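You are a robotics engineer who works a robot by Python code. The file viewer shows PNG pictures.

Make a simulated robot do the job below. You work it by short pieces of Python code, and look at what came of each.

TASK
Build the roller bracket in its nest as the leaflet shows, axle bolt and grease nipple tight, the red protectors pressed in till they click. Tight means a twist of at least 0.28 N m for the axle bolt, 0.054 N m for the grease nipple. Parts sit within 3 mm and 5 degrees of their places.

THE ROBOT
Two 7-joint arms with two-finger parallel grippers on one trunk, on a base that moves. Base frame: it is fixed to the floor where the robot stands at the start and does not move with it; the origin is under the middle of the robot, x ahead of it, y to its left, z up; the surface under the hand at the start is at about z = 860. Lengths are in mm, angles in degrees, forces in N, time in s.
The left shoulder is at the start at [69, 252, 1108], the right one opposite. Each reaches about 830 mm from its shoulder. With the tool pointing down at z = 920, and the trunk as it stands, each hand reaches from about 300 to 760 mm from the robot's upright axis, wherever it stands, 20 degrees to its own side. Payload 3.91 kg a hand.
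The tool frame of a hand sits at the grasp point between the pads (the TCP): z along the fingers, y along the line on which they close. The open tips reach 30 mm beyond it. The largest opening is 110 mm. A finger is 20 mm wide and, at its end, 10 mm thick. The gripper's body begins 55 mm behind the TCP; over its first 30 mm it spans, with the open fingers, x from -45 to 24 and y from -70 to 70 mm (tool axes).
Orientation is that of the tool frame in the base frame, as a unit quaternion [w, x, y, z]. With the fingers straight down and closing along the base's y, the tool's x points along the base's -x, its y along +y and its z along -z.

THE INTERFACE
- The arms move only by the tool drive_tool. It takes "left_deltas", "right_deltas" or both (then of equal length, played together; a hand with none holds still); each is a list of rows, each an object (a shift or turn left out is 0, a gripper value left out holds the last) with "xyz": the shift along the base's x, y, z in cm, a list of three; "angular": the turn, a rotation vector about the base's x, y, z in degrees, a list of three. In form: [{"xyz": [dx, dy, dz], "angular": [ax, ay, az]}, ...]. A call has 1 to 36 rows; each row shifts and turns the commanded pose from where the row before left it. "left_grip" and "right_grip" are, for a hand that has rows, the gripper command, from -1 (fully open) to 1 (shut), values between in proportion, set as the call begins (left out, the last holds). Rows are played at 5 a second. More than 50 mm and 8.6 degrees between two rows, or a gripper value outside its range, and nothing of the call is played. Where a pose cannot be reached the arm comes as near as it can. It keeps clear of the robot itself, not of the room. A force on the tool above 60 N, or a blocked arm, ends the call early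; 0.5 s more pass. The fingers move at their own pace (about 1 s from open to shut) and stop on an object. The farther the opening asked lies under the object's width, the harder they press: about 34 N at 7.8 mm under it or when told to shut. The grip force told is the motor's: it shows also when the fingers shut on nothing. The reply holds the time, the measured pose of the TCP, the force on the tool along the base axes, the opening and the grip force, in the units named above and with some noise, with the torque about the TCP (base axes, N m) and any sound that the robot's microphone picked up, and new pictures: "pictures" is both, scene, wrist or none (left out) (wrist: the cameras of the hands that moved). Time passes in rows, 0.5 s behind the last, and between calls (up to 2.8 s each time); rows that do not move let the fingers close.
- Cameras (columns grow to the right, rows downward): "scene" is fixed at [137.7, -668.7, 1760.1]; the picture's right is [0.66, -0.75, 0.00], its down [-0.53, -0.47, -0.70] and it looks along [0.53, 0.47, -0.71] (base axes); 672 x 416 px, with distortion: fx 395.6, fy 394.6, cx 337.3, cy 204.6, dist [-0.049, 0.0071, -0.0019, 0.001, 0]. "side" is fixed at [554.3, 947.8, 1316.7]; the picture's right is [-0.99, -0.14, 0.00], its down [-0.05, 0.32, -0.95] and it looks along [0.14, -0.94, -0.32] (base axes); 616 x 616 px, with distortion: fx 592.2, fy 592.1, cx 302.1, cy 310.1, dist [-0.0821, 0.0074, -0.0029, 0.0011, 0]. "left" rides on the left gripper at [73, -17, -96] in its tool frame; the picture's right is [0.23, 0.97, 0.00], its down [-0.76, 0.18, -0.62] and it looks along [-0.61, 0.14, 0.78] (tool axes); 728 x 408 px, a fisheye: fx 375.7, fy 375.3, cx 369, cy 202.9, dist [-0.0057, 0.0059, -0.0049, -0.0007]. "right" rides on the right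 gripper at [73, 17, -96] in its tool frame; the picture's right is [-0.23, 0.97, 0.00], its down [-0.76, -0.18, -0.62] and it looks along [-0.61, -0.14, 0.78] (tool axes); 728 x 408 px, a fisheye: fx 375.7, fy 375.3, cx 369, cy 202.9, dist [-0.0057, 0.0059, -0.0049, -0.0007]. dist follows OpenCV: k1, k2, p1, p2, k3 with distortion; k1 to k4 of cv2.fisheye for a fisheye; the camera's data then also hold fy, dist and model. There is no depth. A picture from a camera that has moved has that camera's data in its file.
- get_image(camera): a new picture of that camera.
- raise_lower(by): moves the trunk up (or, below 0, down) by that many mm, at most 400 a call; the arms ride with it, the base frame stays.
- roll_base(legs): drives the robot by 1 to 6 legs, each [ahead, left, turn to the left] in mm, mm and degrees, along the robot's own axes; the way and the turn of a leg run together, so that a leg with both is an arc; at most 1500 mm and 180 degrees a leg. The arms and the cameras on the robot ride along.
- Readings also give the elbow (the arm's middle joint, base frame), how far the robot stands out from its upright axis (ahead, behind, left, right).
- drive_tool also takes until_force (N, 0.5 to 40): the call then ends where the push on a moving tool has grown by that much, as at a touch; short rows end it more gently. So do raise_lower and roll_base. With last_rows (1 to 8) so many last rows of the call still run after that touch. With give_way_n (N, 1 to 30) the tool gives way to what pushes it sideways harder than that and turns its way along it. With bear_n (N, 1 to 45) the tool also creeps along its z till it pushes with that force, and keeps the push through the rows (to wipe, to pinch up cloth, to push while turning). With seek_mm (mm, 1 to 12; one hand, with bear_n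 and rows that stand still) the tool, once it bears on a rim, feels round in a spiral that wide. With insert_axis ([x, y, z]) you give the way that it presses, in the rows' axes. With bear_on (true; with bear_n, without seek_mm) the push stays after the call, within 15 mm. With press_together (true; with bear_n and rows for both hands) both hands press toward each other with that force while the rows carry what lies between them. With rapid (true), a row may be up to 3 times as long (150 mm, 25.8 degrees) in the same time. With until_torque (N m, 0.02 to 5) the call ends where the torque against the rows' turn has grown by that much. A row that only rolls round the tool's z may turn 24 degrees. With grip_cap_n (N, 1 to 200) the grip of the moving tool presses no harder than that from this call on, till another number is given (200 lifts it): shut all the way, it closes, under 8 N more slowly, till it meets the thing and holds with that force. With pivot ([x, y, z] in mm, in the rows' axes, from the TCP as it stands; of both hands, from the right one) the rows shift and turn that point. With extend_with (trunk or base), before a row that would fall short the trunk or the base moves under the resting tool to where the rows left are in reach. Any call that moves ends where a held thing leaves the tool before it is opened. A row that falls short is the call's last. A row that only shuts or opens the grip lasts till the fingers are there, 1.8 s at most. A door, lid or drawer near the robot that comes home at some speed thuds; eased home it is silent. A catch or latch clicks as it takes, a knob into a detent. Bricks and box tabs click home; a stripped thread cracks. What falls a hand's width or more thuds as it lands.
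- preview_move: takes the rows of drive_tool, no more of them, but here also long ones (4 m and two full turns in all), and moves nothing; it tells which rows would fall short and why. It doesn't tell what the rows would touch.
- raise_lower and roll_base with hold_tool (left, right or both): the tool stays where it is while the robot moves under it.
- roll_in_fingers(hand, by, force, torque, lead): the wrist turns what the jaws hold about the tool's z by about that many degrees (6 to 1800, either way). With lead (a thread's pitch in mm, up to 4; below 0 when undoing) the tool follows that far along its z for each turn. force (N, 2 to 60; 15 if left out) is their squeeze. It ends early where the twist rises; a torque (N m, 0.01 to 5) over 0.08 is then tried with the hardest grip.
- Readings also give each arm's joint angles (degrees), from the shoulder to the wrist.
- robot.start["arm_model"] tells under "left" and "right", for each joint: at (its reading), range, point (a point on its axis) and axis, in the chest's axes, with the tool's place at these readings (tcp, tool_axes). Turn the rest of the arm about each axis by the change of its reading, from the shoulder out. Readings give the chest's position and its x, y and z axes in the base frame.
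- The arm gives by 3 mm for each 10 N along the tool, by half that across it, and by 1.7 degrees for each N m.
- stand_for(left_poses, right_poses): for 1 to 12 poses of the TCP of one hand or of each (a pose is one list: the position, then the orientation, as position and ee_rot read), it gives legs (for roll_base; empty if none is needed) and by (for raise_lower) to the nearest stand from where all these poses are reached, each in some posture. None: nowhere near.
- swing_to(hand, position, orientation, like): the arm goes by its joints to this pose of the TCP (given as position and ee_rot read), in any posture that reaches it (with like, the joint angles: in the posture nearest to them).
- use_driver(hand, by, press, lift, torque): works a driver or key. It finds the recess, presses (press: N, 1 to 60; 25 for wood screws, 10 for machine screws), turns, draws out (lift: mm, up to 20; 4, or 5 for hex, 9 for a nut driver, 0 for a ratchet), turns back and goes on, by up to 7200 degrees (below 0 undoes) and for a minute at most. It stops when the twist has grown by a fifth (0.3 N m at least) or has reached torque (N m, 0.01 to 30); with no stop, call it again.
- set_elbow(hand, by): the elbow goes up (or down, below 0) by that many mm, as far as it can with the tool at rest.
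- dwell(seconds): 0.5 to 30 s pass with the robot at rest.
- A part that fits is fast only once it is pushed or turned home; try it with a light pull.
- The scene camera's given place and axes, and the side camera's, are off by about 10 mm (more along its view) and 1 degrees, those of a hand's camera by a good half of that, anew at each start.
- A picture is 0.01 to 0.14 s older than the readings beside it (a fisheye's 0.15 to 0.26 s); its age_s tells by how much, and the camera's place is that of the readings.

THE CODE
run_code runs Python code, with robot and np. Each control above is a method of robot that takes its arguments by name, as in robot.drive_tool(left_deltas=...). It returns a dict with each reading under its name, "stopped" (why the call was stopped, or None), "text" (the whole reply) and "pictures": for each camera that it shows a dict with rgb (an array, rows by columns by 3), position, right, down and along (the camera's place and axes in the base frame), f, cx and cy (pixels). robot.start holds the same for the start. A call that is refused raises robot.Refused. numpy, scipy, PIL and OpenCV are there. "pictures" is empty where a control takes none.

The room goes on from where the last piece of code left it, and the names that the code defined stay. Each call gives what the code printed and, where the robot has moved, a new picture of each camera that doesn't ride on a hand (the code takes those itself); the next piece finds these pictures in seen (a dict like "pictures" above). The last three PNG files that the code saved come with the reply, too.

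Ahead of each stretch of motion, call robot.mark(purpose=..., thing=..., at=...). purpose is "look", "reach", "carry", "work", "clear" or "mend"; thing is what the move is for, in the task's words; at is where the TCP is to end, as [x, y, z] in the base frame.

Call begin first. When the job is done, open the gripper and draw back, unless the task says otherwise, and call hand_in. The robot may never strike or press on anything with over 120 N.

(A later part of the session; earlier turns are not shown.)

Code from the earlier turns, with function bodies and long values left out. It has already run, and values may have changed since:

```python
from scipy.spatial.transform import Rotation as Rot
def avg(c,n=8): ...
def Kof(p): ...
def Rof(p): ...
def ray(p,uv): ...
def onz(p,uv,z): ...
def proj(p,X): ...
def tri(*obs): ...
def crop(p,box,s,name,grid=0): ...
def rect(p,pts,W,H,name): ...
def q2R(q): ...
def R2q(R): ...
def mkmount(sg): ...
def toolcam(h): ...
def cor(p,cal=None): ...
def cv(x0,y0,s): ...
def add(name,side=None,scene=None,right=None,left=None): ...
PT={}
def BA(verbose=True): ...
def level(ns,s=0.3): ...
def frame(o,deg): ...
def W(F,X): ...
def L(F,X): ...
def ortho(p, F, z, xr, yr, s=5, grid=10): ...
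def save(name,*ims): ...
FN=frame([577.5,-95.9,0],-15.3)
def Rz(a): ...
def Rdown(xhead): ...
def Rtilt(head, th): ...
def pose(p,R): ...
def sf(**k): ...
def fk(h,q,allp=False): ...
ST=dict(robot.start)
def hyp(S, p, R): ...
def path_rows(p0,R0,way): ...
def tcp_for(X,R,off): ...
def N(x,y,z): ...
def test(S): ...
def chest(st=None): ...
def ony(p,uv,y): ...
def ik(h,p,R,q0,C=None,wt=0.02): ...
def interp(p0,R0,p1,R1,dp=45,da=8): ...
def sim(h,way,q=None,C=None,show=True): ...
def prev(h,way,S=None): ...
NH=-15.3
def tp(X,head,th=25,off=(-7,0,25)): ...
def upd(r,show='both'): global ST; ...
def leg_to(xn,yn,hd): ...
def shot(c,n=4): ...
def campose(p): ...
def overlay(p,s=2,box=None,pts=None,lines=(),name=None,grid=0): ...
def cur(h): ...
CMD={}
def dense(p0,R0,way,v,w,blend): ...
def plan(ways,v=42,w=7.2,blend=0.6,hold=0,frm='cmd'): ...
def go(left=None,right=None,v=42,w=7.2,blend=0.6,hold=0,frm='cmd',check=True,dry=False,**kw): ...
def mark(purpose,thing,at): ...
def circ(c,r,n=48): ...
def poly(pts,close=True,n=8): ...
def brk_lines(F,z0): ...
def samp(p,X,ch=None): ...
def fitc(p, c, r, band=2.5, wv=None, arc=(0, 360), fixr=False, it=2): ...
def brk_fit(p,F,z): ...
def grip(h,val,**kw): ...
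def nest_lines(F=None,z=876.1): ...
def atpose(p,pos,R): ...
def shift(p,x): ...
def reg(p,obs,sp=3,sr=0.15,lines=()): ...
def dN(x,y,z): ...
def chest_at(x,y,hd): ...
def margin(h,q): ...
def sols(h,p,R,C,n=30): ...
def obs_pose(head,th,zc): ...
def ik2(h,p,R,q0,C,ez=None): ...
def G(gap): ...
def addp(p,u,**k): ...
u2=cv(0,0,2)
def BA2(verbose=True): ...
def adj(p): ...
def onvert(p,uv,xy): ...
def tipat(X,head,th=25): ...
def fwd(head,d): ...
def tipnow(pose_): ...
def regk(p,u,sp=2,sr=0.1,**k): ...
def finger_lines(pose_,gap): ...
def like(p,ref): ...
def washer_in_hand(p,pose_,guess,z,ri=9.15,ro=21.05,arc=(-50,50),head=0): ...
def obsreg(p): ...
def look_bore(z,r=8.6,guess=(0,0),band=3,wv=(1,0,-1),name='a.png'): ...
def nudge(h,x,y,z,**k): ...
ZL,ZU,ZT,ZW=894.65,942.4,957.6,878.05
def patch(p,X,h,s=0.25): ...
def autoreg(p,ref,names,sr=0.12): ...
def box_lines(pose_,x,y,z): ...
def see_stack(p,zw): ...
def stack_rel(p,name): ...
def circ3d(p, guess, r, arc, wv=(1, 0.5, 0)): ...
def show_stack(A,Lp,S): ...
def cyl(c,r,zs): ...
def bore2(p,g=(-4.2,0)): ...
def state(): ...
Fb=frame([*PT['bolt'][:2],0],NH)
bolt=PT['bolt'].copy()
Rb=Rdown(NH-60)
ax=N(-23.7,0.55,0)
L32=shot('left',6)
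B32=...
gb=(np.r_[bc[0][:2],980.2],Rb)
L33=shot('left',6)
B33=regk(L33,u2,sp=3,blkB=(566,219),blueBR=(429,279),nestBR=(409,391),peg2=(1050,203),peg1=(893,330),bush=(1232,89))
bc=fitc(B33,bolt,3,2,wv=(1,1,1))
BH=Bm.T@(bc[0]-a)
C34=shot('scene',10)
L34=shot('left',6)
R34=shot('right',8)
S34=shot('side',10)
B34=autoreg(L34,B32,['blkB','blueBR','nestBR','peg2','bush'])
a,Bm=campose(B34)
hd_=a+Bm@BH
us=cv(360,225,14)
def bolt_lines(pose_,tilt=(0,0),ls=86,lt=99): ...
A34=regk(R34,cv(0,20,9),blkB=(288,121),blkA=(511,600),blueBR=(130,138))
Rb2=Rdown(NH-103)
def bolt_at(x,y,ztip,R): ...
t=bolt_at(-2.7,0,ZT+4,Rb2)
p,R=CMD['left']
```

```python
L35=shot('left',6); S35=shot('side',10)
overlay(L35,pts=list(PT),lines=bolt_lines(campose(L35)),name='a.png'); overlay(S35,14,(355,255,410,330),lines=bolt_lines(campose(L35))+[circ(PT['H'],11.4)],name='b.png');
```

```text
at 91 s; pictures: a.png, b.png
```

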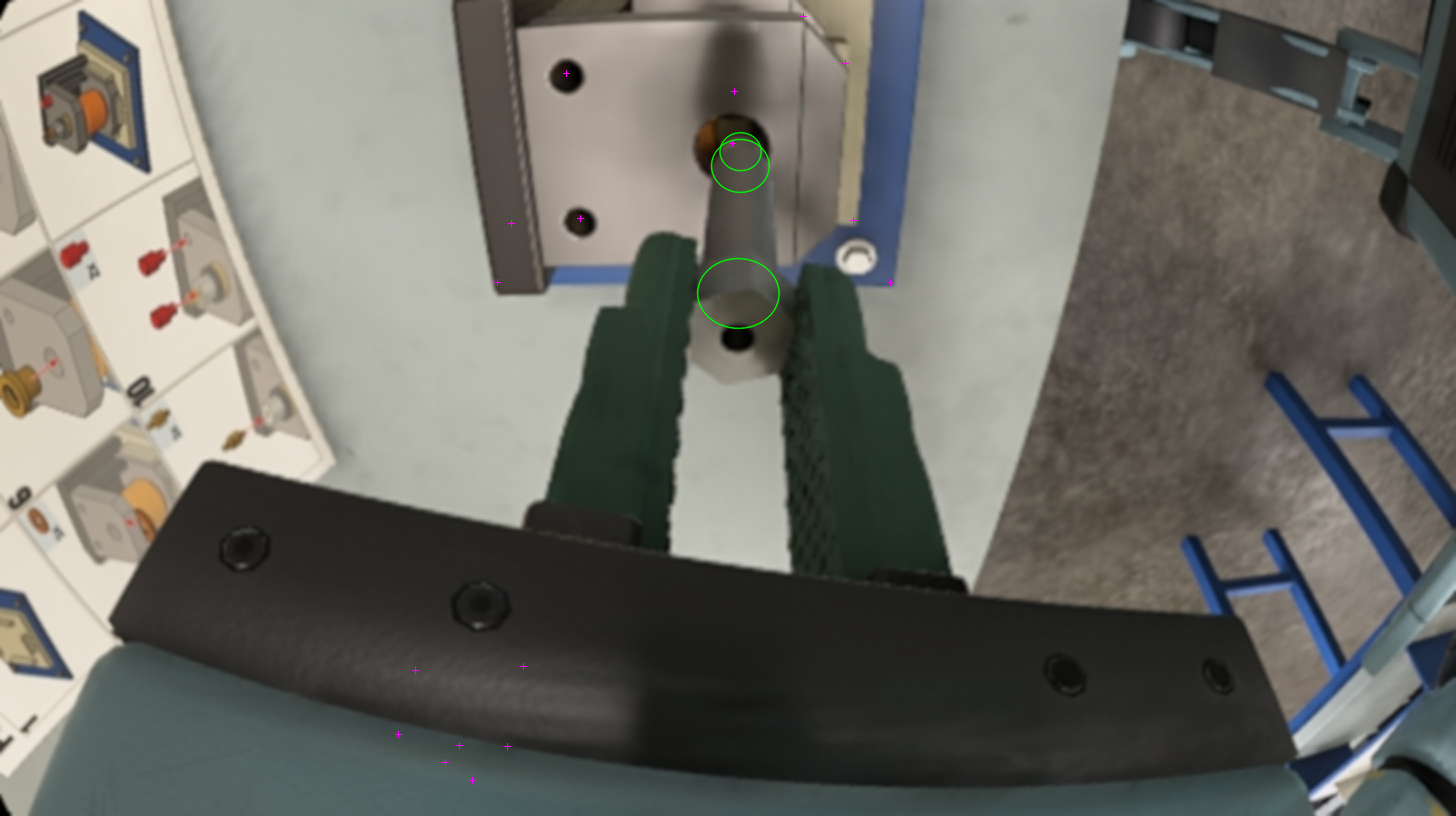

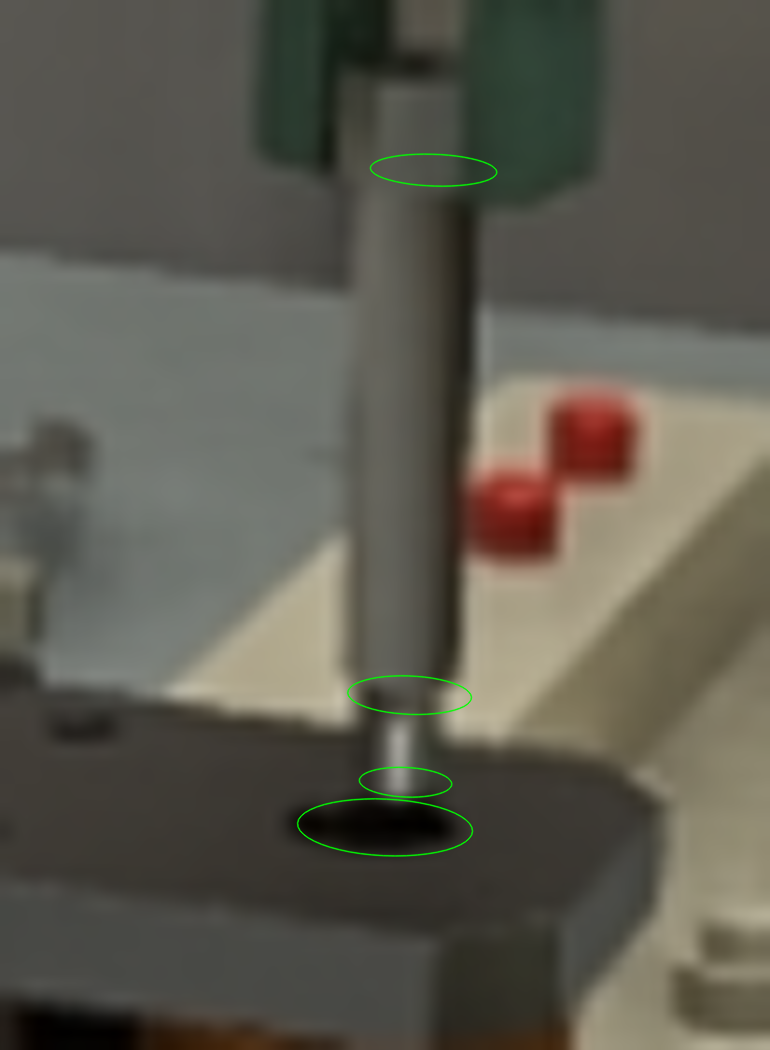

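```python
B35=regk(L35,u2,sp=3,S1=(567,76),S2=(581,222),cU2=(804,20),blueFL=(894,285),nestFL=(856,224),H=(732,148))
def tip_off(p,d=99):
    a,Bm=campose(p); X=L(FN,a+Bm@(BH+[-0.3,0.2,d]))-[-23.7,0.55,0]; print('  bolt tip',X); return X
X=tip_off(B35)
p,R=CMD['left']; o=p-dN(*X)
go(left=[(o+dN(-2,0,941),R),(o+dN(0.1,0,934),R),(o+dN(0.1,0,926),R)],v=[8,4,4],blend=0.4,hold=3,until_force=6)
```

```text
reg [-0.12 -0.52 -1.66] [-0.04 -0.1  -0.05] res 2.0
  bolt tip [ -2.33  -0.04 961.65]
t 94.0 stopped: None {'left_mean force': [-0.33, -0.12, -1.37], 'right_mean force': [0.03, 0.24, 0.05], "left joints allow a turn about the tool's z of": [150.0, -210.0]}
  left N [ -24.62   -0.2  1041.6 ] F [-0.4, -0.8, -2.5] M [0.02, 0.04, 0.02] gap 18.7 34.0 q [142, 32, -95, 108, -70, 91, -27]
   n 11 off [-0.38  0.48  0.43] [0.08 0.08 0.15]
at 94 s; pictures: scene, side
```

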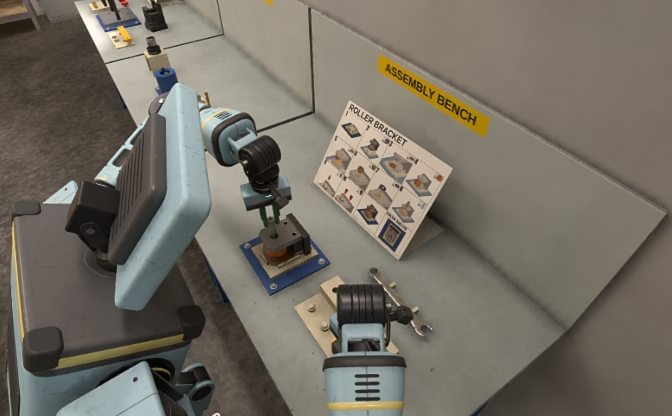

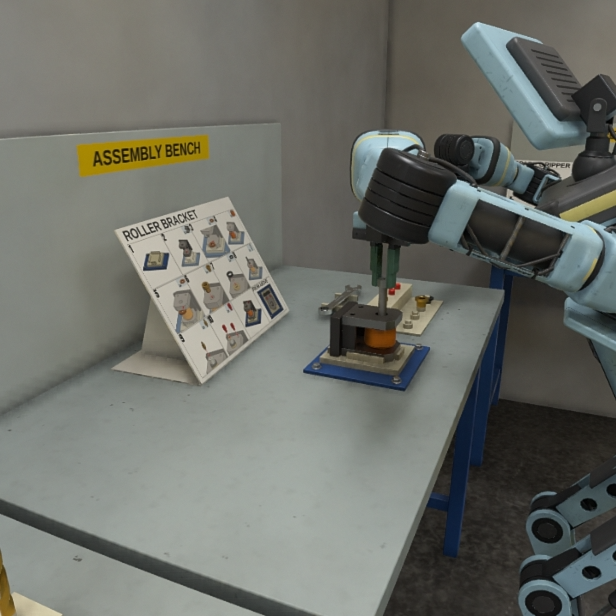

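```python
NS=['S1','S2','cU2','blueFL','nestFL']
L36=shot('left',6); B36=autoreg(L36,B35,NS); X=tip_off(B36)
overlay(B36,6,(290,30,450,190),pts=NS,lines=bolt_lines(campose(B36))+[circ(PT['H'],11.4)],name='a.png');
```

```text
reg [-0.38  3.13 -1.57] [-0.01 -0.02  0.02] res 0.8
reg [-0.46  3.1  -1.35] [-0.   -0.02  0.01] res 0.8
  used ['S1', 'S2', 'blueFL', 'nestFL']
  bolt tip [ -0.56   0.41 925.48]
at 94 s; pictures: a.png
```

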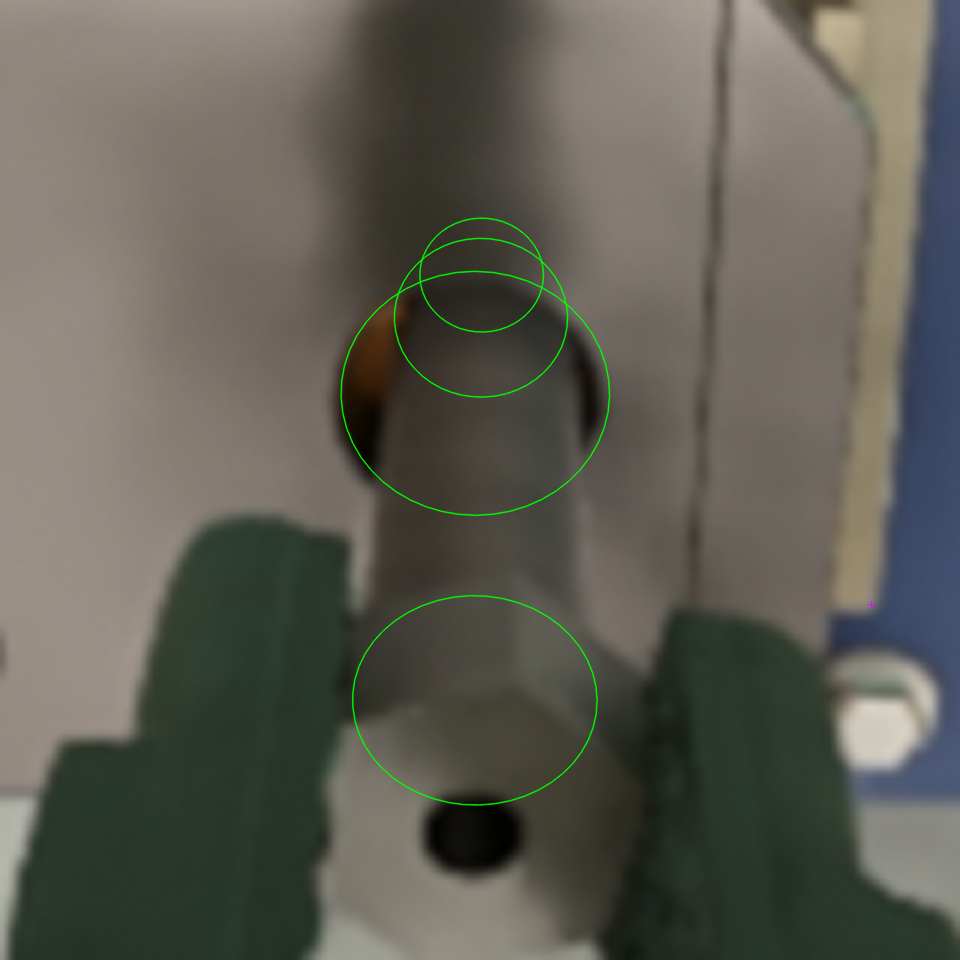

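```python
p,R=CMD['left']
r=go(left=[(p+dN(1.1,-0.3,-6),R)],v=2,blend=0,hold=3,until_force=7)
L37=shot('left',6); B37=autoreg(L37,B35,NS); X=tip_off(B37)
overlay(B37,6,(290,30,450,190),pts=NS,lines=[circ(PT['H'],11.4)],name='a.png');
```

```text
t 95.5 stopped: None {'left_mean force': [0.5, 0.08, -1.57], 'right_mean force': [-0.19, 0.05, 0.01], "left joints allow a turn about the tool's z of": [150.0, -210.0]}
  left N [ -22.89   -1.6  1034.3 ] F [0.8, -0.4, -0.9] M [0.0, -0.02, 0.01] gap 18.7 33.8 q [141, 32, -95, 108, -71, 90, -27]
   n 7 off [ 0.25 -0.61 -0.87] [0.   0.   0.15]
reg [ 0.2   1.01 -2.21] [-0.03 -0.03  0.03] res 0.9
reg [ 0.18  1.13 -2.38] [-0.04 -0.02  0.04] res 0.8
  used ['S1', 'S2', 'blueFL', 'nestFL']
  bolt tip [  0.6   -0.04 917.85]
at 96 s; pictures: scene, side, a.png
```

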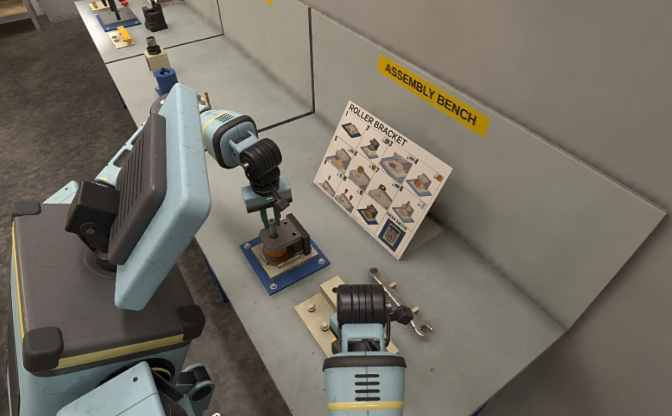

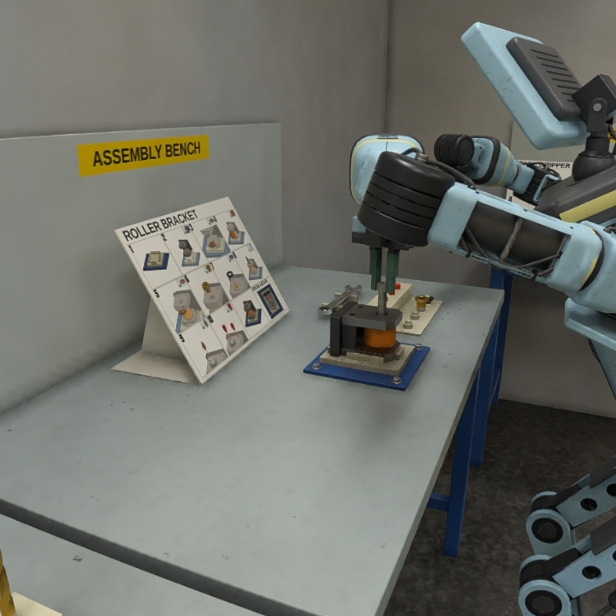

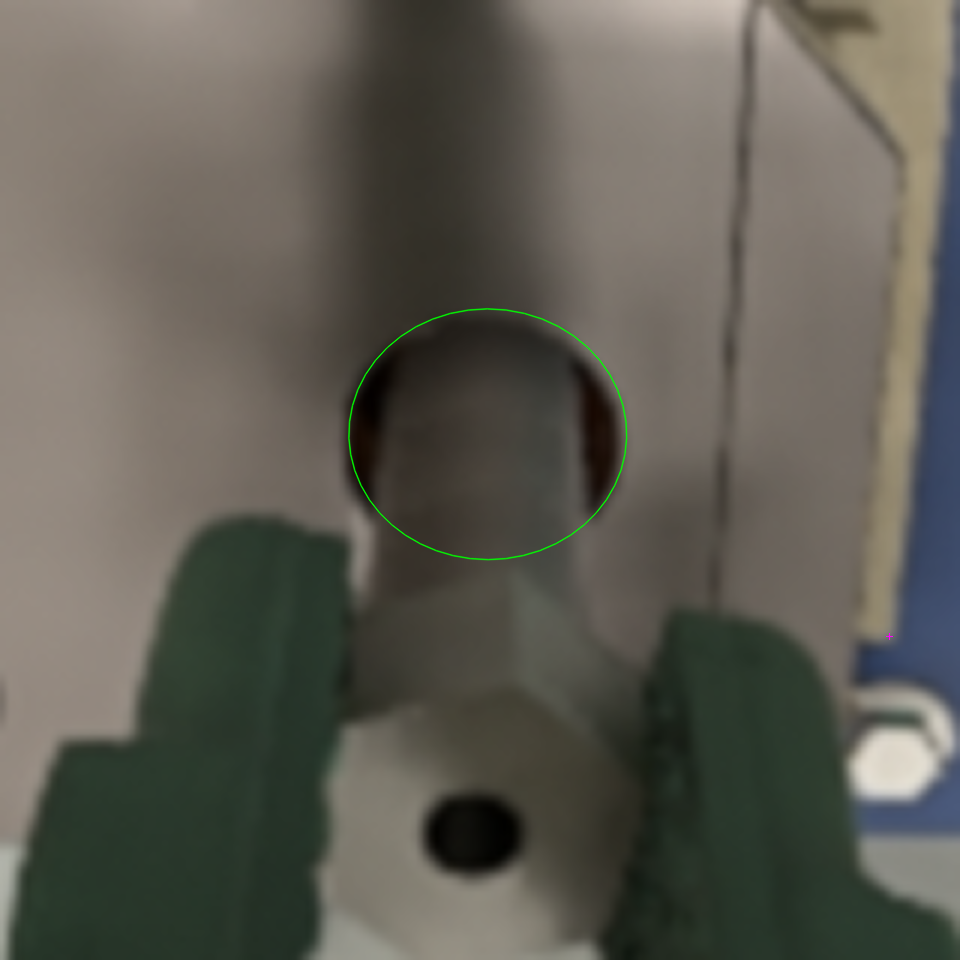

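```python
bush=N(-27.4,-321.9,895.4); R0d=Rdown(NH)
p,R=CMD['left']
mark('reach','flanged bush',bush+[0,0,25])
go(left=[(p+[0,0,22],R),(p+[0,0,62],R),(N(-24,200,1100),R0d)],right=[(N(-50,-390,1000),Rdown(NH)),(bush+[0,0,60],R0d),(bush+[0,0,42],R0d)],v=[10,25,40],blend=0.5,right_grip=G(46),hold=2)
```

```text
t 100.0 stopped: None {'left_mean force': [-0.15, -0.14, -1.84], 'right_mean force': [-0.16, -0.36, -0.14], "left joints allow a turn about the tool's z of": [220.0, -120.0], "right joints allow a turn about the tool's z of": [280.0, -60.0]}
  left N [ -25.52  201.3  1098.9 ] F [-0.1, 0.4, -1.9] M [0.01, 0.03, 0.0] gap 18.7 34.1 q [155, 59, -103, 108, -67, 101, 49]
  right N [ -28.32 -323.95  937.  ] F [0.6, 0.5, 0.4] M [-0.03, 0.01, 0.02] gap 46.2 0.0 q [114, 49, -80, 118, 90, -97, -112]
   n 22 off [-1.52  1.3  -1.1 ] [ 0.13 -0.1   0.01]
   n 22 off [-0.92 -2.05 -0.4 ] [-0.03  0.23 -0.1 ]
at 100 s; pictures: scene, side
```

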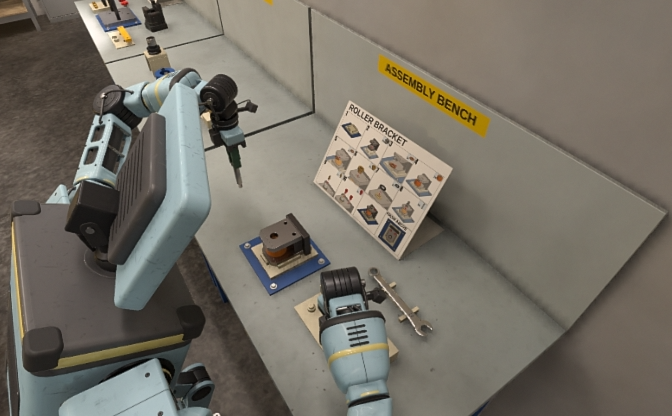

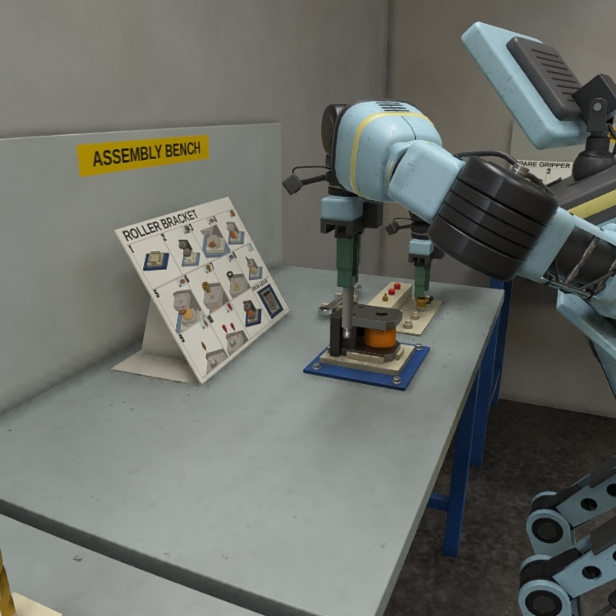

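```python
R38=shot('right',6); L38=shot('left',6)
overlay(R38,pts=list(PT),name='a.png'); overlay(L38,pts=list(PT),name='b.png');
```

```text
at 100 s; pictures: a.png, b.png
```

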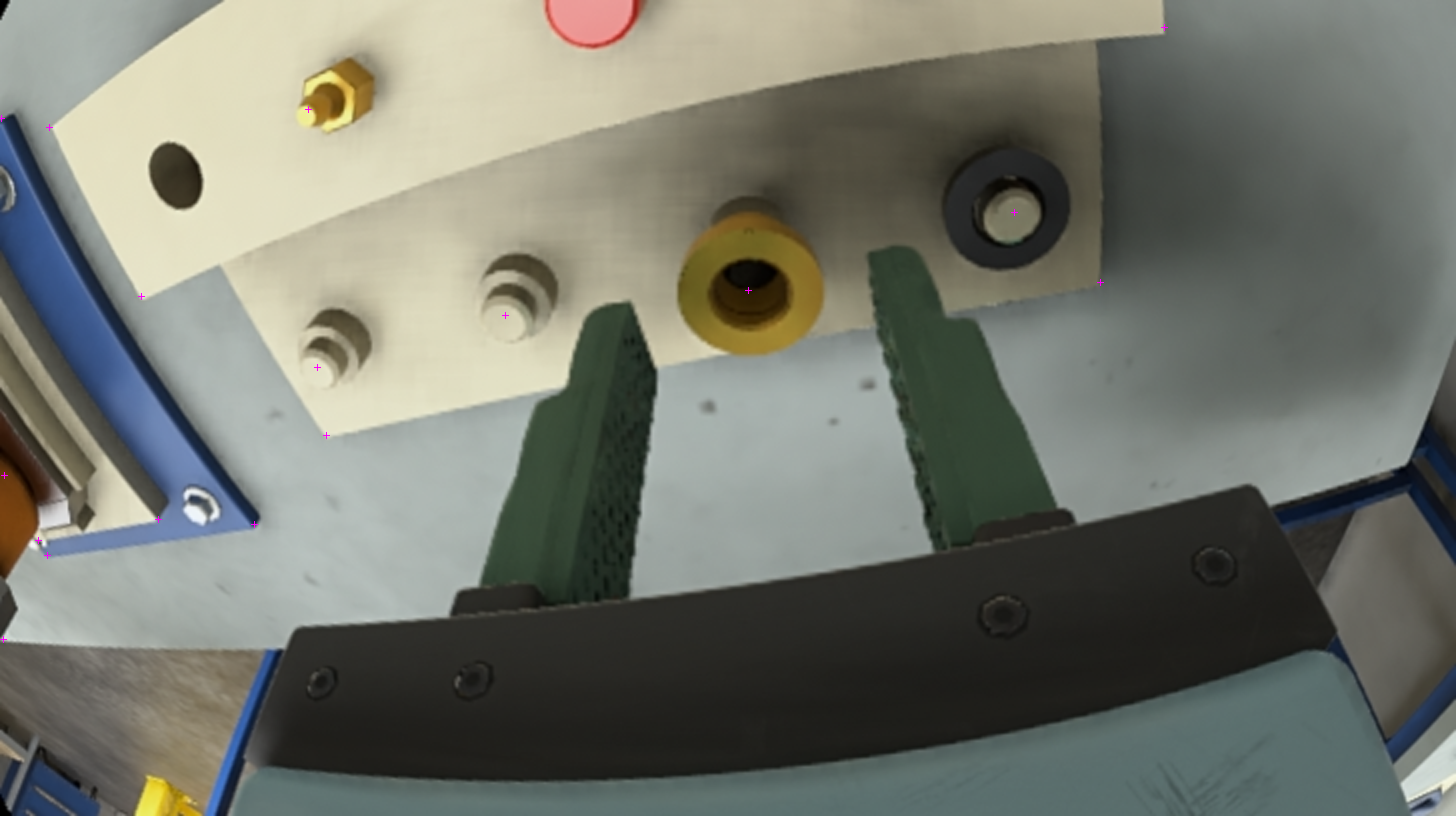

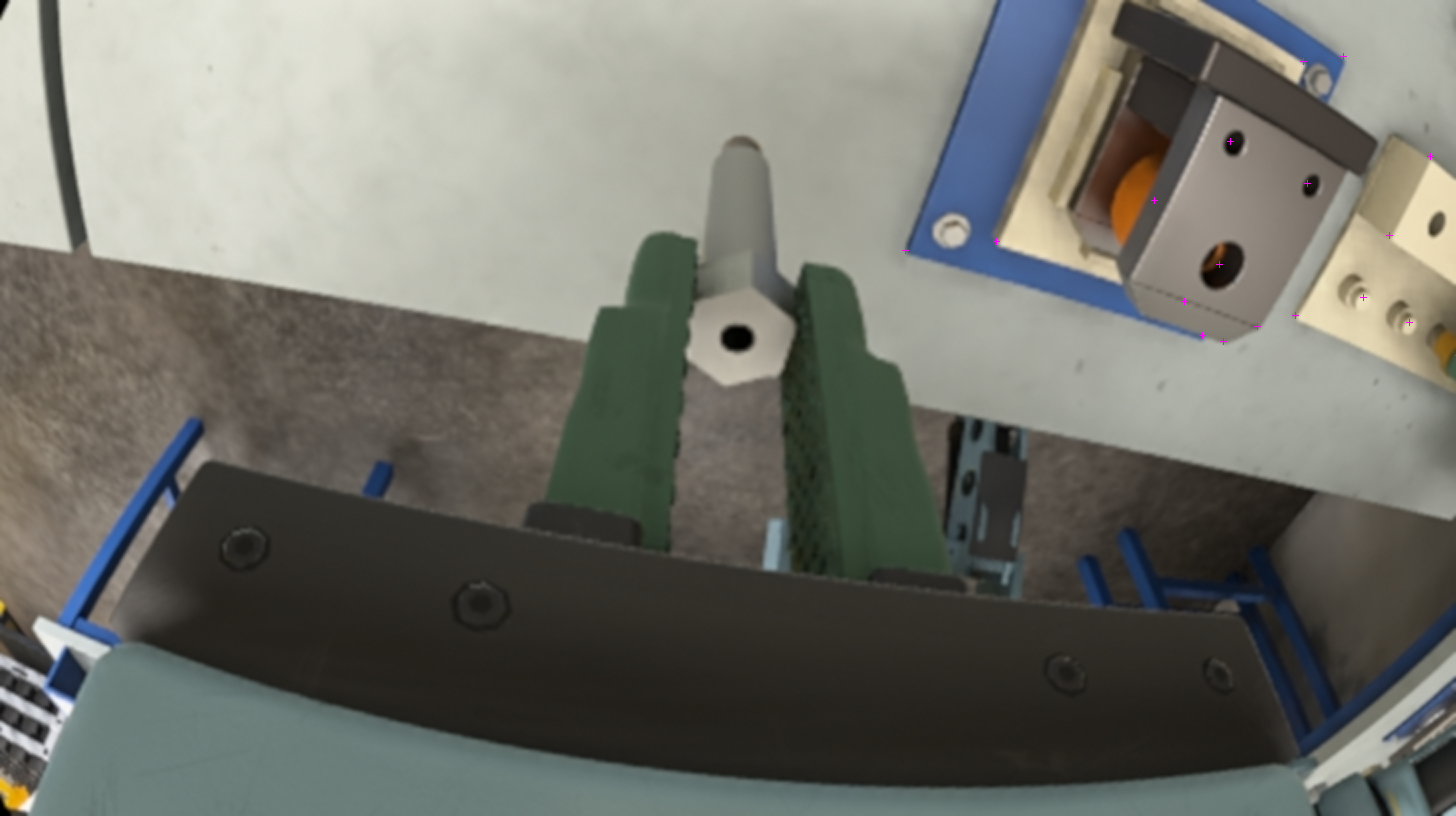

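```python
A38=regk(R38,u2,sp=3,blkB=(52,128),blkA=(143,299),blkC=(1165,33),trayA=(327,437),trayB=(1101,283),peg1=(318,370),peg2=(505,319),peg4=(1013,217),blueFR=(256,525),nestFR=(159,519))
TS=['blkB','blkA','blkC','trayA','trayB','peg1','peg2','blueFR','nestFR']
c=fitc(A38,bush,16.1,2,wv=(0,0,1),arc=[(95,265)]); print(L(FN,c[0]),c[1:],L(FN,campose(A38)[0]),L(FN,CMD['right'][0]))
bush=fitc(A38,bush,16.1,2,wv=(0,0,1),arc=[(95,265)],fixr=True)[0]
def retrue(h,A,k=0.8): CMD[h]=(campose(A)[0]*k+CMD[h][0]*(1-k),CMD[h][1])
retrue('right',A38)
go(right=[(np.r_[bush[:2],890.0+30],R0d)],v=7,blend=0.4,hold=2)
R39=shot('right',4); A39=autoreg(R39,A38,TS); print(L(FN,campose(A39)[0])-L(FN,bush)-[0,0,30])
dz=campose(A39)[0][2]-920
if abs(dz)>1.3: nudge('right',0,0,-dz,hold=0)
grip('right',1,grip_cap_n=20)
R40=shot('right',6); A40=autoreg(R40,A38,TS); a,Bm=campose(A40)
c=fitc(A40,bush,16.1,2,wv=(0,0,1),arc=[(125,235)],fixr=True); UH=Bm.T@(c[0]-a); print('bush in hand',UH,c[1:])
overlay(A40,4,(270,80,480,240),lines=[circ(c[0],16.1),circ(c[0]-[0,0,21],11.2)],name='a.png')
assert 29.5<ST['right_finger_gap']<33
tb=(N(-23.7,0.55,ZT+21+6)-R0d@UH,R0d)
mark('carry','flanged bush',tb[0]-[0,0,21])
p,R=CMD['right']
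go(right=[(p+[0,0,25],R),(p+dN(0,60,95),R),(tb[0]+dN(0,-50,18),R),(tb[0]+[0,0,10],R),tb],v=[12,38,40,25,8],blend=0.5,hold=3)
```

```text
reg [ 0.94 -0.31 -0.13] [ 0.08 -0.    0.06] res 3.4
[ -28.34 -321.28  895.4 ] (16.03, 0.05, 43) [ -26.61 -322.9   937.26] [ -27.4 -321.9  937.4]
t 101.3 stopped: None {'left_mean force': [0.06, 0.02, -2.08], 'right_mean force': [-0.12, -0.28, 0.03], "right joints allow a turn about the tool's z of": [280.0, -60.0]}
  right N [ -28.5  -320.27  918.4 ] F [0.5, -0.7, -0.3] M [0.0, 0.01, -0.01] gap 46.2 0.0 q [112, 49, -81, 118, 88, -95, -111]
   n 6 off [-0.27  1.01 -1.6 ] [-0.03  0.23 -0.1 ]
reg [ 1.17 -0.79 -1.73] [ 0.08 -0.03  0.01] res 0.7
reg [ 1.25 -0.57 -1.89] [ 0.09 -0.01  0.04] res 0.8
  used ['blkA', 'blkC', 'trayA', 'trayB', 'peg1', 'peg2', 'blueFR', 'nestFR']
[ 0.97  0.12 -6.84]
t 101.7 stopped: None {"right joints allow a turn about the tool's z of": [280.0, -60.0]}
  right N [ -27.31 -321.6   920.1 ] F [-0.4, -0.5, -0.2] M [0.03, 0.02, 0.0] gap 46.2 0.1 q [113, 49, -81, 118, 88, -96, -112]
   n 1 off [ 0.93 -0.32 -1.34] [-0.03  0.23 -0.1 ]
t 102.9 stopped: None {'left_mean force': [-0.02, -0.2, -1.64], 'right_mean force': [-0.07, 0.22, 0.17], "right joints allow a turn about the tool's z of": [280.0, -60.0]}
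  right N [ -27.46 -322.17  920.1 ] F [-0.2, -0.3, 0.5] M [0.01, 0.01, -0.02] gap 31.1 18.4 q [113, 49, -81, 118, 88, -96, -112]
reg [ 0.81  0.12 -1.13] [ 0.16 -0.09  0.04] res 1.3
reg [ 0.81  0.13 -0.99] [ 0.14 -0.09  0.05] res 1.4
  used ['blkA', 'blkC', 'trayA', 'trayB', 'peg1', 'peg2', 'blueFR', 'nestFR']
bush in hand [-1.7   0.01 24.13] (16.1, 0.07, 28)
t 106.6 stopped: None {'left_mean force': [0.02, -0.23, -1.22], 'right_mean force': [0.06, -0.6, -0.31], "right joints allow a turn about the tool's z of": [270.0, -70.0]}
  right N [ -24.41    0.17 1008.3 ] F [-0.8, -0.1, 0.0] M [0.0, -0.01, -0.02] gap 31.1 18.4 q [128, -6, -84, 78, 97, -97, -96]
   n 18 off [-2.41 -0.4  -0.43] [-0.03  0.23 -0.1 ]
at 107 s; pictures: scene, side, a.png
```

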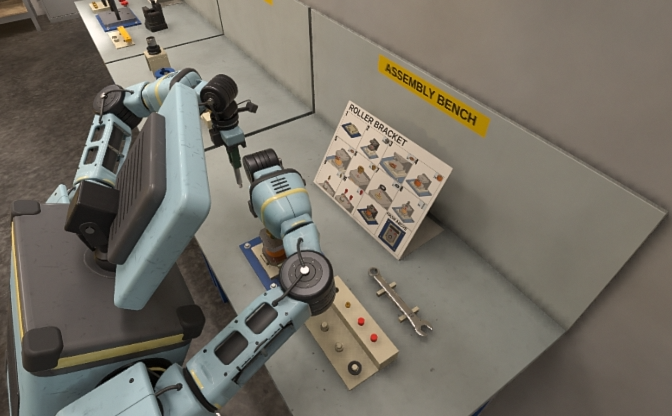

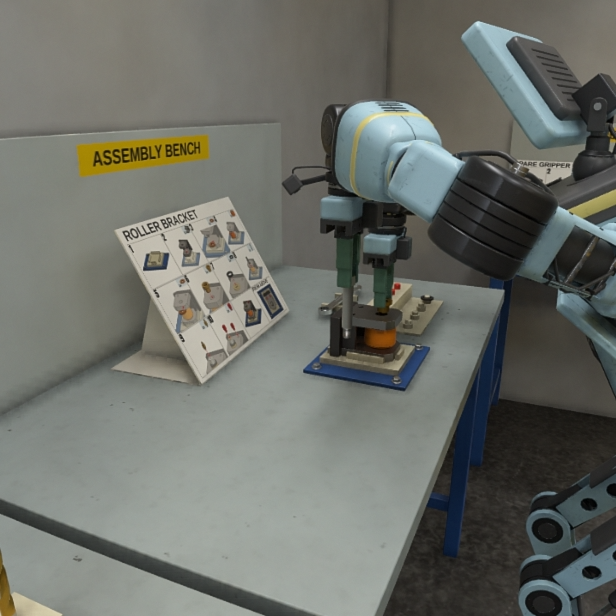

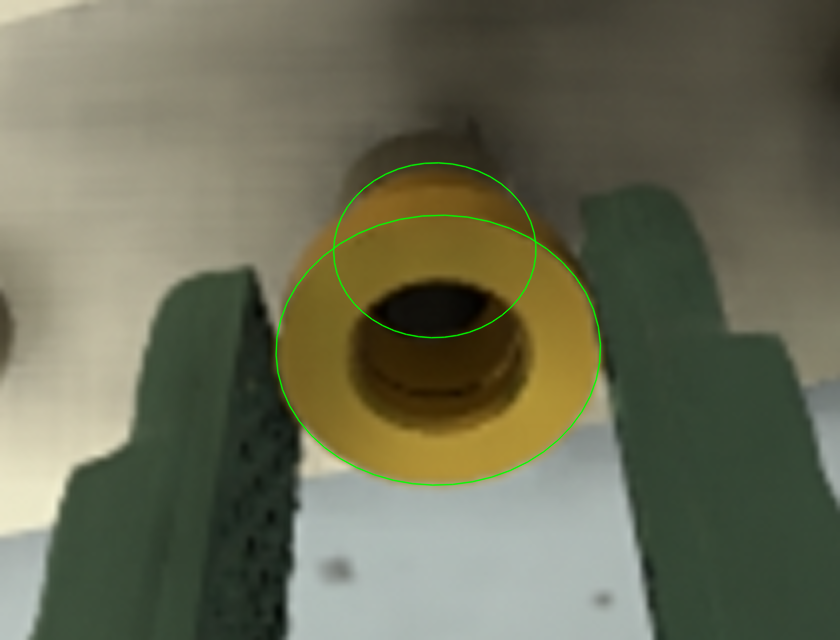

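```python
R41=shot('right',6); L41=shot('left',6)
def bush_lines(pose_): return [pose_[0]+circ(UH+[0,0,d],r)@pose_[1].T for d,r in[(0,16.1),(20.5,11.2)]]
overlay(R41,pts=list(PT),lines=bush_lines(campose(R41)),name='a.png'); crop(L41,(560,70,700,200),7,'b.png');
```

```text
at 107 s; pictures: a.png, b.png
```

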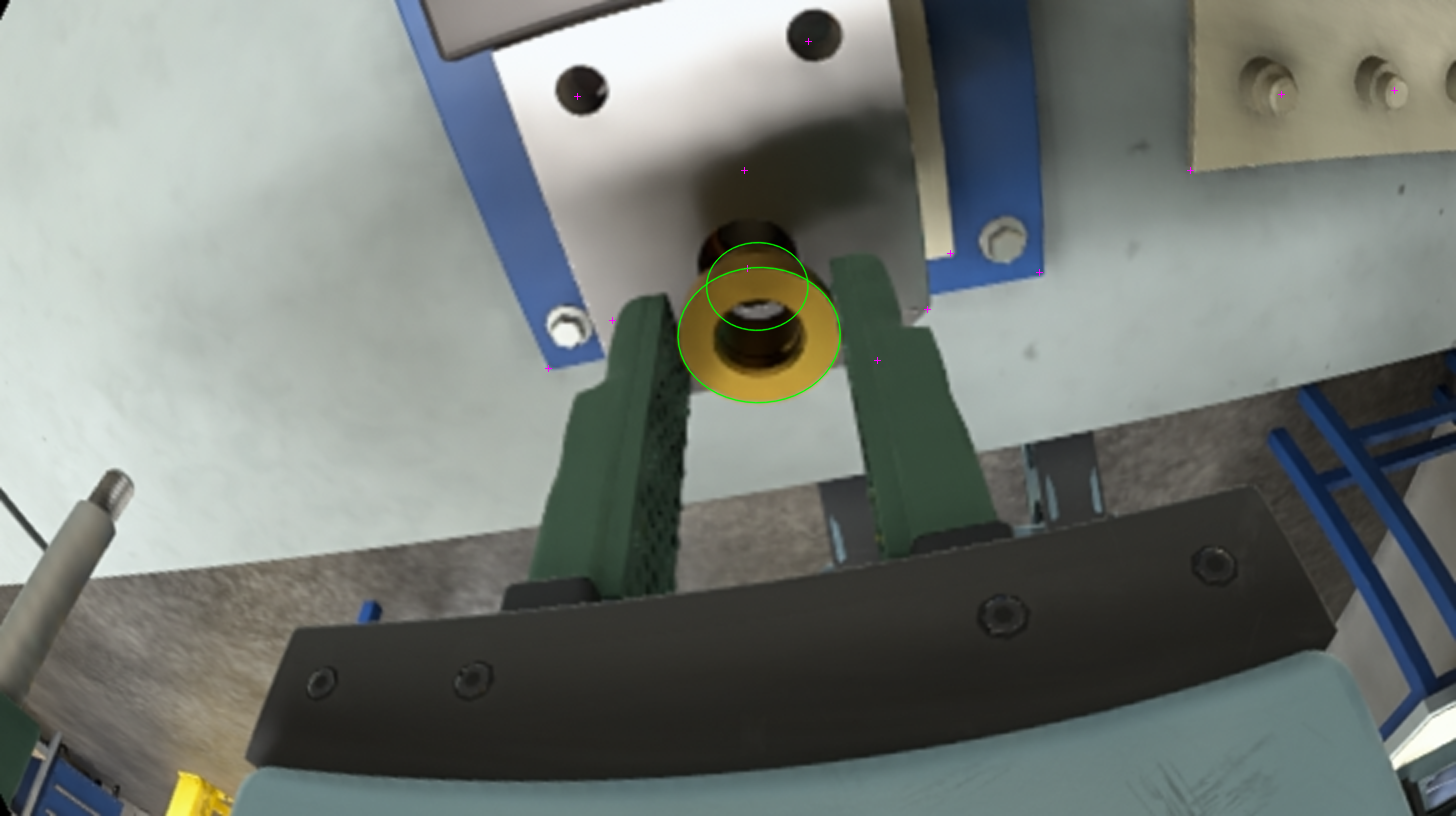

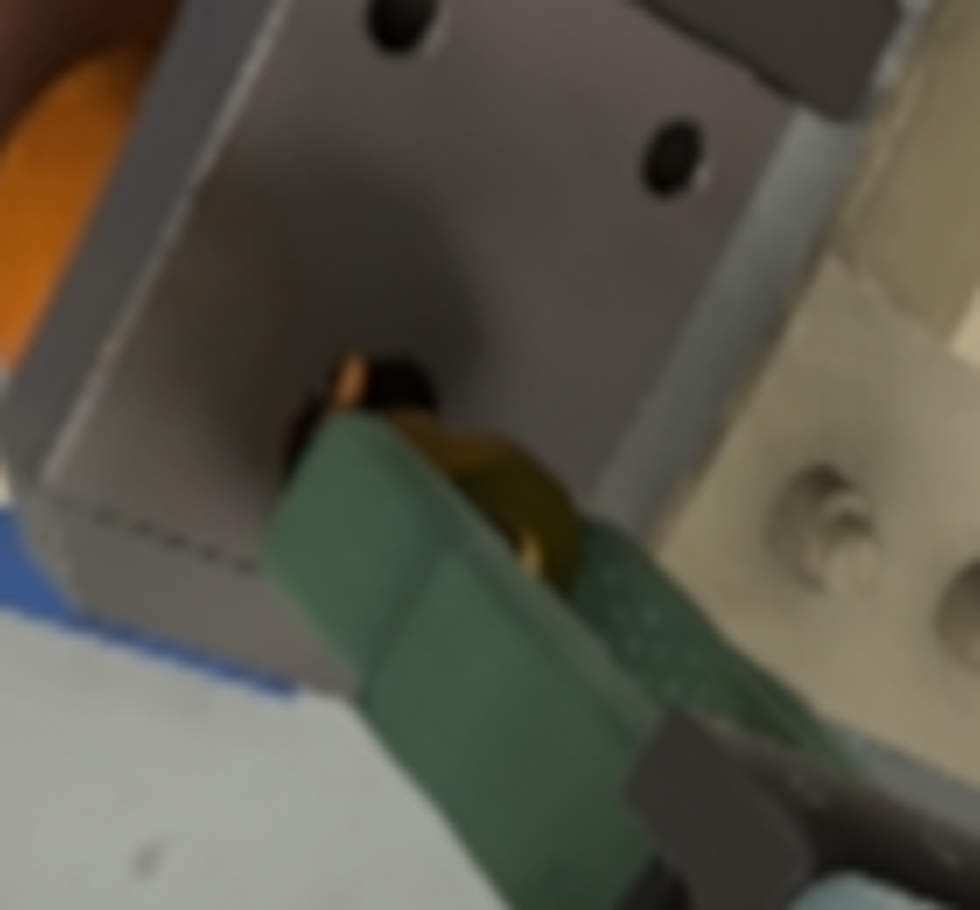

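```python
def hole_uv(p,n,uv,r): 
    c=fitc(p,onz(cor(p),uv,PT[n][2]),r,1.5,wv=(1,1,1)); return tuple((proj(cor(p),c[0])+.5)*2)
A41=regk(R41,u2,sp=3,S1=hole_uv(R41,'S1',u2(814,35),5.1),S2=hole_uv(R41,'S2',u2(582,90),5.1),blueFR=(1043,274),blueFL=(550,369),nestFR=(954,255),trayA=(1195,171),peg1=(1283,96))
def part_off(p,Hh):
    a,Bm=campose(p); X=L(FN,a+Bm@Hh)-[HC[0],HC[1],0]; print('  part',X); return X
c=fitc(A41,PT['H'],11.4,1.5,wv=(1,1,1),arc=[(-70,70)],fixr=True); print('hole',L(FN,c[0]),c[1:]); HC=L(FN,c[0])[:2]*0.5+np.array([-23.7,0.55])*0.5
X=part_off(A41,UH)
NR=['S1','S2','blueFR','blueFL','nestFR','trayA','peg1']
nudge('right',-X[0],-X[1],(ZT+22)-X[2],v=3,hold=3)
R42=shot('right',6); A42=autoreg(R42,A41,NR); X=part_off(A42,UH)
overlay(A42,5,(290,80,470,220),lines=bush_lines(campose(A42))+[circ(N(*HC,ZT),11.4)],name='a.png');
```

```text
reg [-1.55  1.41 -0.57] [-0.07 -0.26  0.15] res 2.6
hole [-23.27   0.94 957.67] (11.4, 0.08, 35)
  part [ -2.99  -0.86 983.86]
t 107.7 stopped: None {'left_mean force': [-0.08, -0.36, -1.82], 'right_mean force': [0.06, 0.19, -0.51], "right joints allow a turn about the tool's z of": [270.0, -70.0]}
  right N [ -20.39    0.64 1005.1 ] F [-0.1, -0.5, -1.3] M [0.03, 0.0, 0.0] gap 31.1 18.4 q [127, -6, -84, 76, 97, -97, -96]
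   n 5 off [-1.39 -0.77  0.63] [-0.03  0.23 -0.1 ]
reg [-0.48  0.35 -0.56] [-0.02 -0.06  0.05] res 0.5
reg [-0.43  0.32 -0.66] [-0.01 -0.04  0.05] res 0.5
  used ['S1', 'S2', 'blueFR', 'blueFL', 'nestFR', 'trayA']
  part [  2.2    0.33 979.71]
at 108 s; pictures: scene, side, a.png
```

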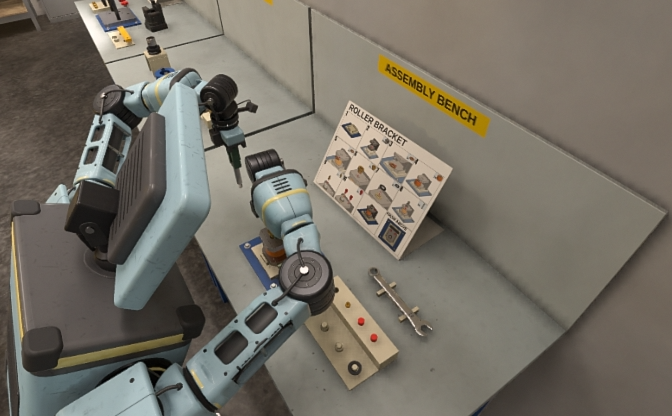

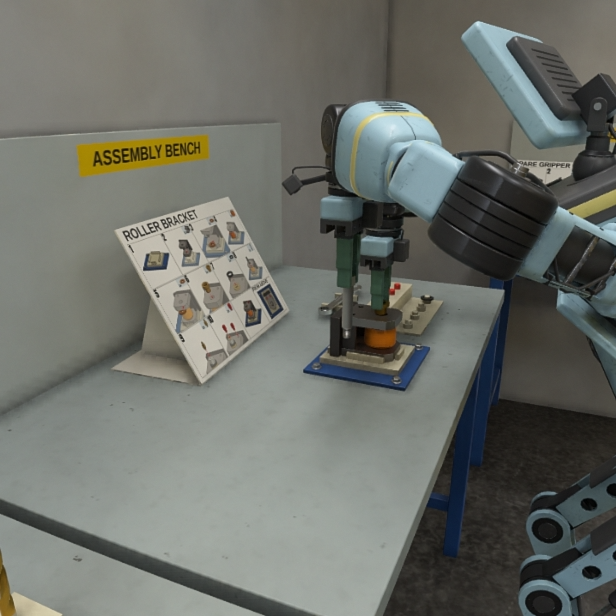

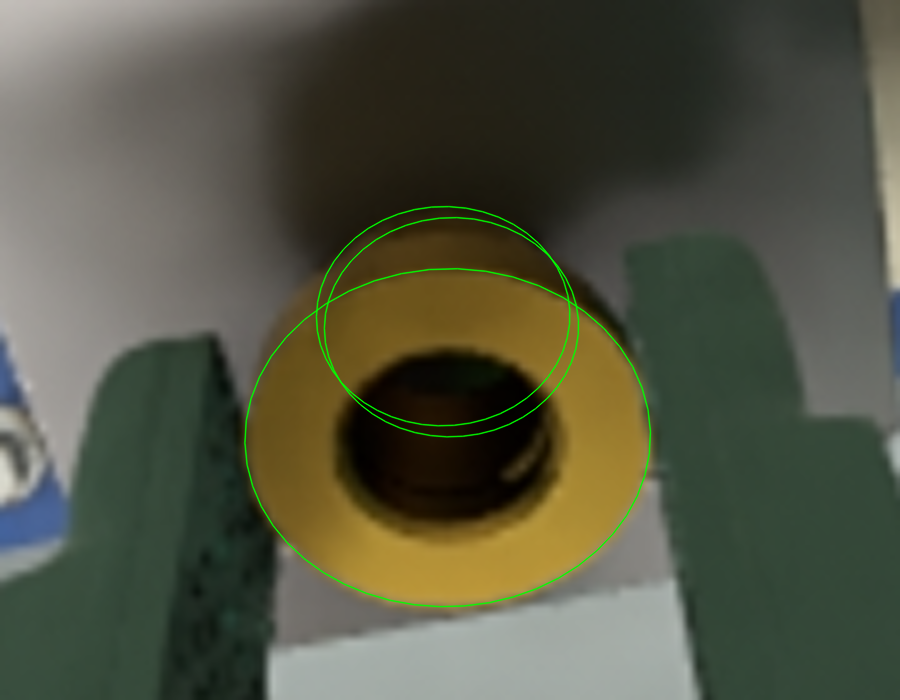

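```python
import inspect
A=autoreg(shot('right',6),A41,NR)
print(part_off(A,UH))
print(ST.keys() if isinstance(ST,dict) else ST)
save(A['rgb'],'cur.png') if False else None
from PIL import Image
Image.fromarray(A['rgb'].astype('uint8')).resize((1456,816)).save('cur.png')
```

```text
reg [-0.48  0.35 -0.56] [-0.02 -0.06  0.05] res 0.5
reg [-0.43  0.32 -0.66] [-0.01 -0.04  0.05] res 0.5
  used ['S1', 'S2', 'blueFR', 'blueFL', 'nestFR', 'trayA']
  part [  2.2    0.33 979.71]
[  2.2    0.33 979.71]
dict_keys(['stopped', 'text', 'time_s', 'left_position', 'left_ee_rot', 'left_wrist_force', 'left_moment', 'left_finger_gap', 'left_finger_force', 'left_joint angles', 'left_elbow', 'right_position', 'right_ee_rot', 'right_wrist_force', 'right_moment', 'right_finger_gap', 'right_finger_force', 'right_joint angles', 'right_elbow', 'trunk travel left (down, up)', 'robot x, y, heading', 'stands out', 'chest position', 'chest axes', 'pictures', 'arm_model', "left joints allow a turn about the tool's z of", 'left_mean force', 'right_mean force', "right joints allow a turn about the tool's z of"])
at 108 s; pictures: cur.png
```

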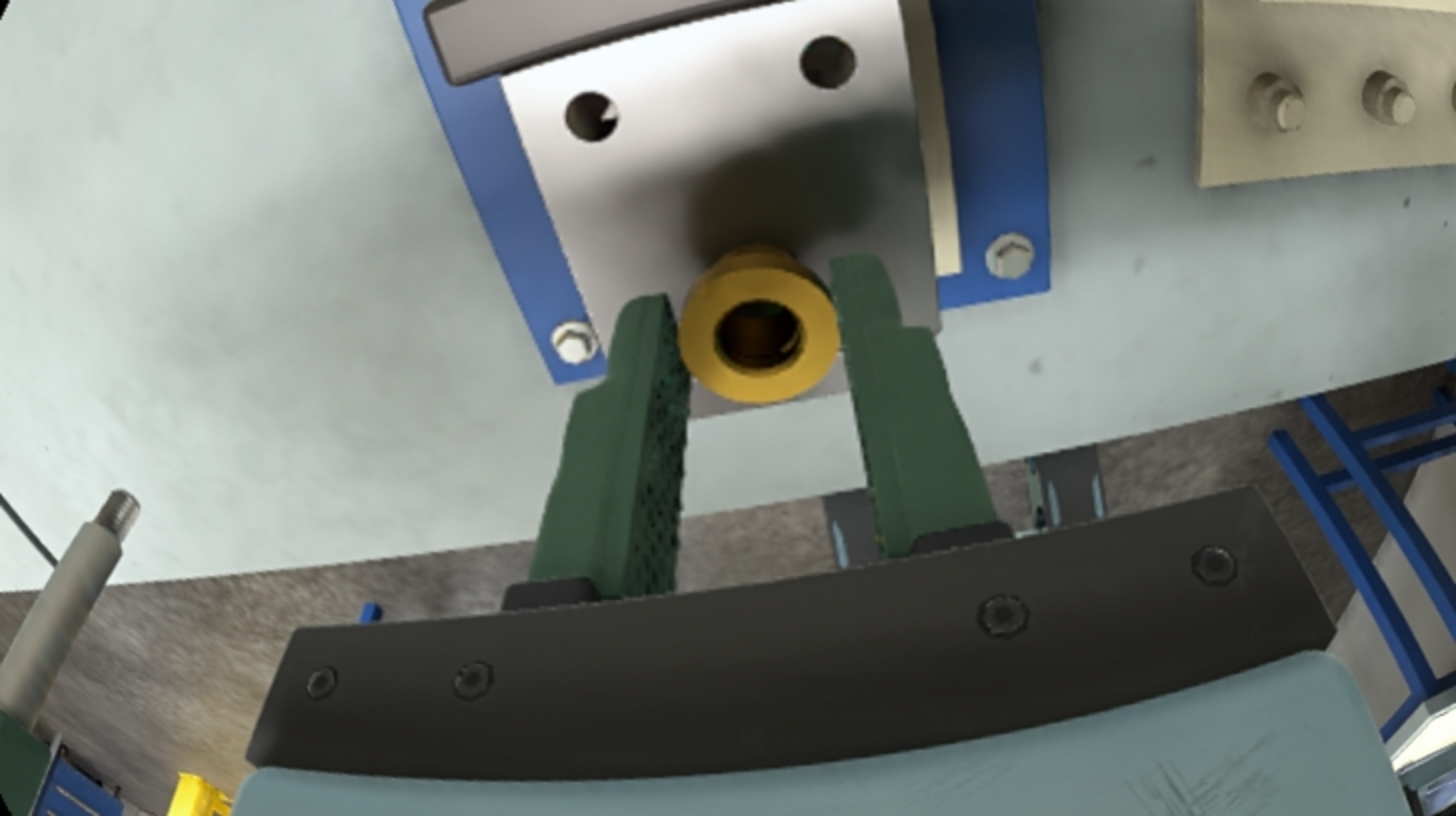

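```python
print(L(FN,CMD['right'][0]), L(FN,campose(A)[0]), ST['right_wrist_force'])
mark('carry','flanged bush',N(-25.2,0.7,987.8))
nudge('right',-2.1,-0.3,-0.3,hold=3)
A=autoreg(shot('right',6),A41,NR); part_off(A,UH)
print(np.degrees(Rot.from_matrix(campose(A)[1]@R0d.T).as_rotvec()))
```

```text
[ -19.01    1.42 1004.47] [ -19.58    1.11 1003.84] [-0.1, -0.5, -1.3]
t 108.6 stopped: None {'left_mean force': [0.07, -0.46, -1.65], 'right_mean force': [0.16, -0.01, -0.36], "right joints allow a turn about the tool's z of": [270.0, -70.0]}
  right N [ -21.67    0.4  1003.1 ] F [-0.2, -0.5, -0.8] M [0.04, -0.03, 0.02] gap 31.1 18.3 q [127, -6, -84, 77, 97, -97, -96]
   n 4 off [-0.57 -0.72 -1.07] [-0.03  0.23 -0.1 ]
reg [-0.31 -0.05 -2.22] [-0.03 -0.08  0.12] res 1.0
reg [-0.29 -0.01 -2.27] [-0.05 -0.09  0.1 ] res 0.9
  used ['S1', 'S2', 'blueFR', 'blueFL', 'nestFR', 'trayA', 'peg1']
  part [ -0.12   0.02 978.14]
[-0.02 -0.03 -0.04]
at 109 s; pictures: scene, side
```

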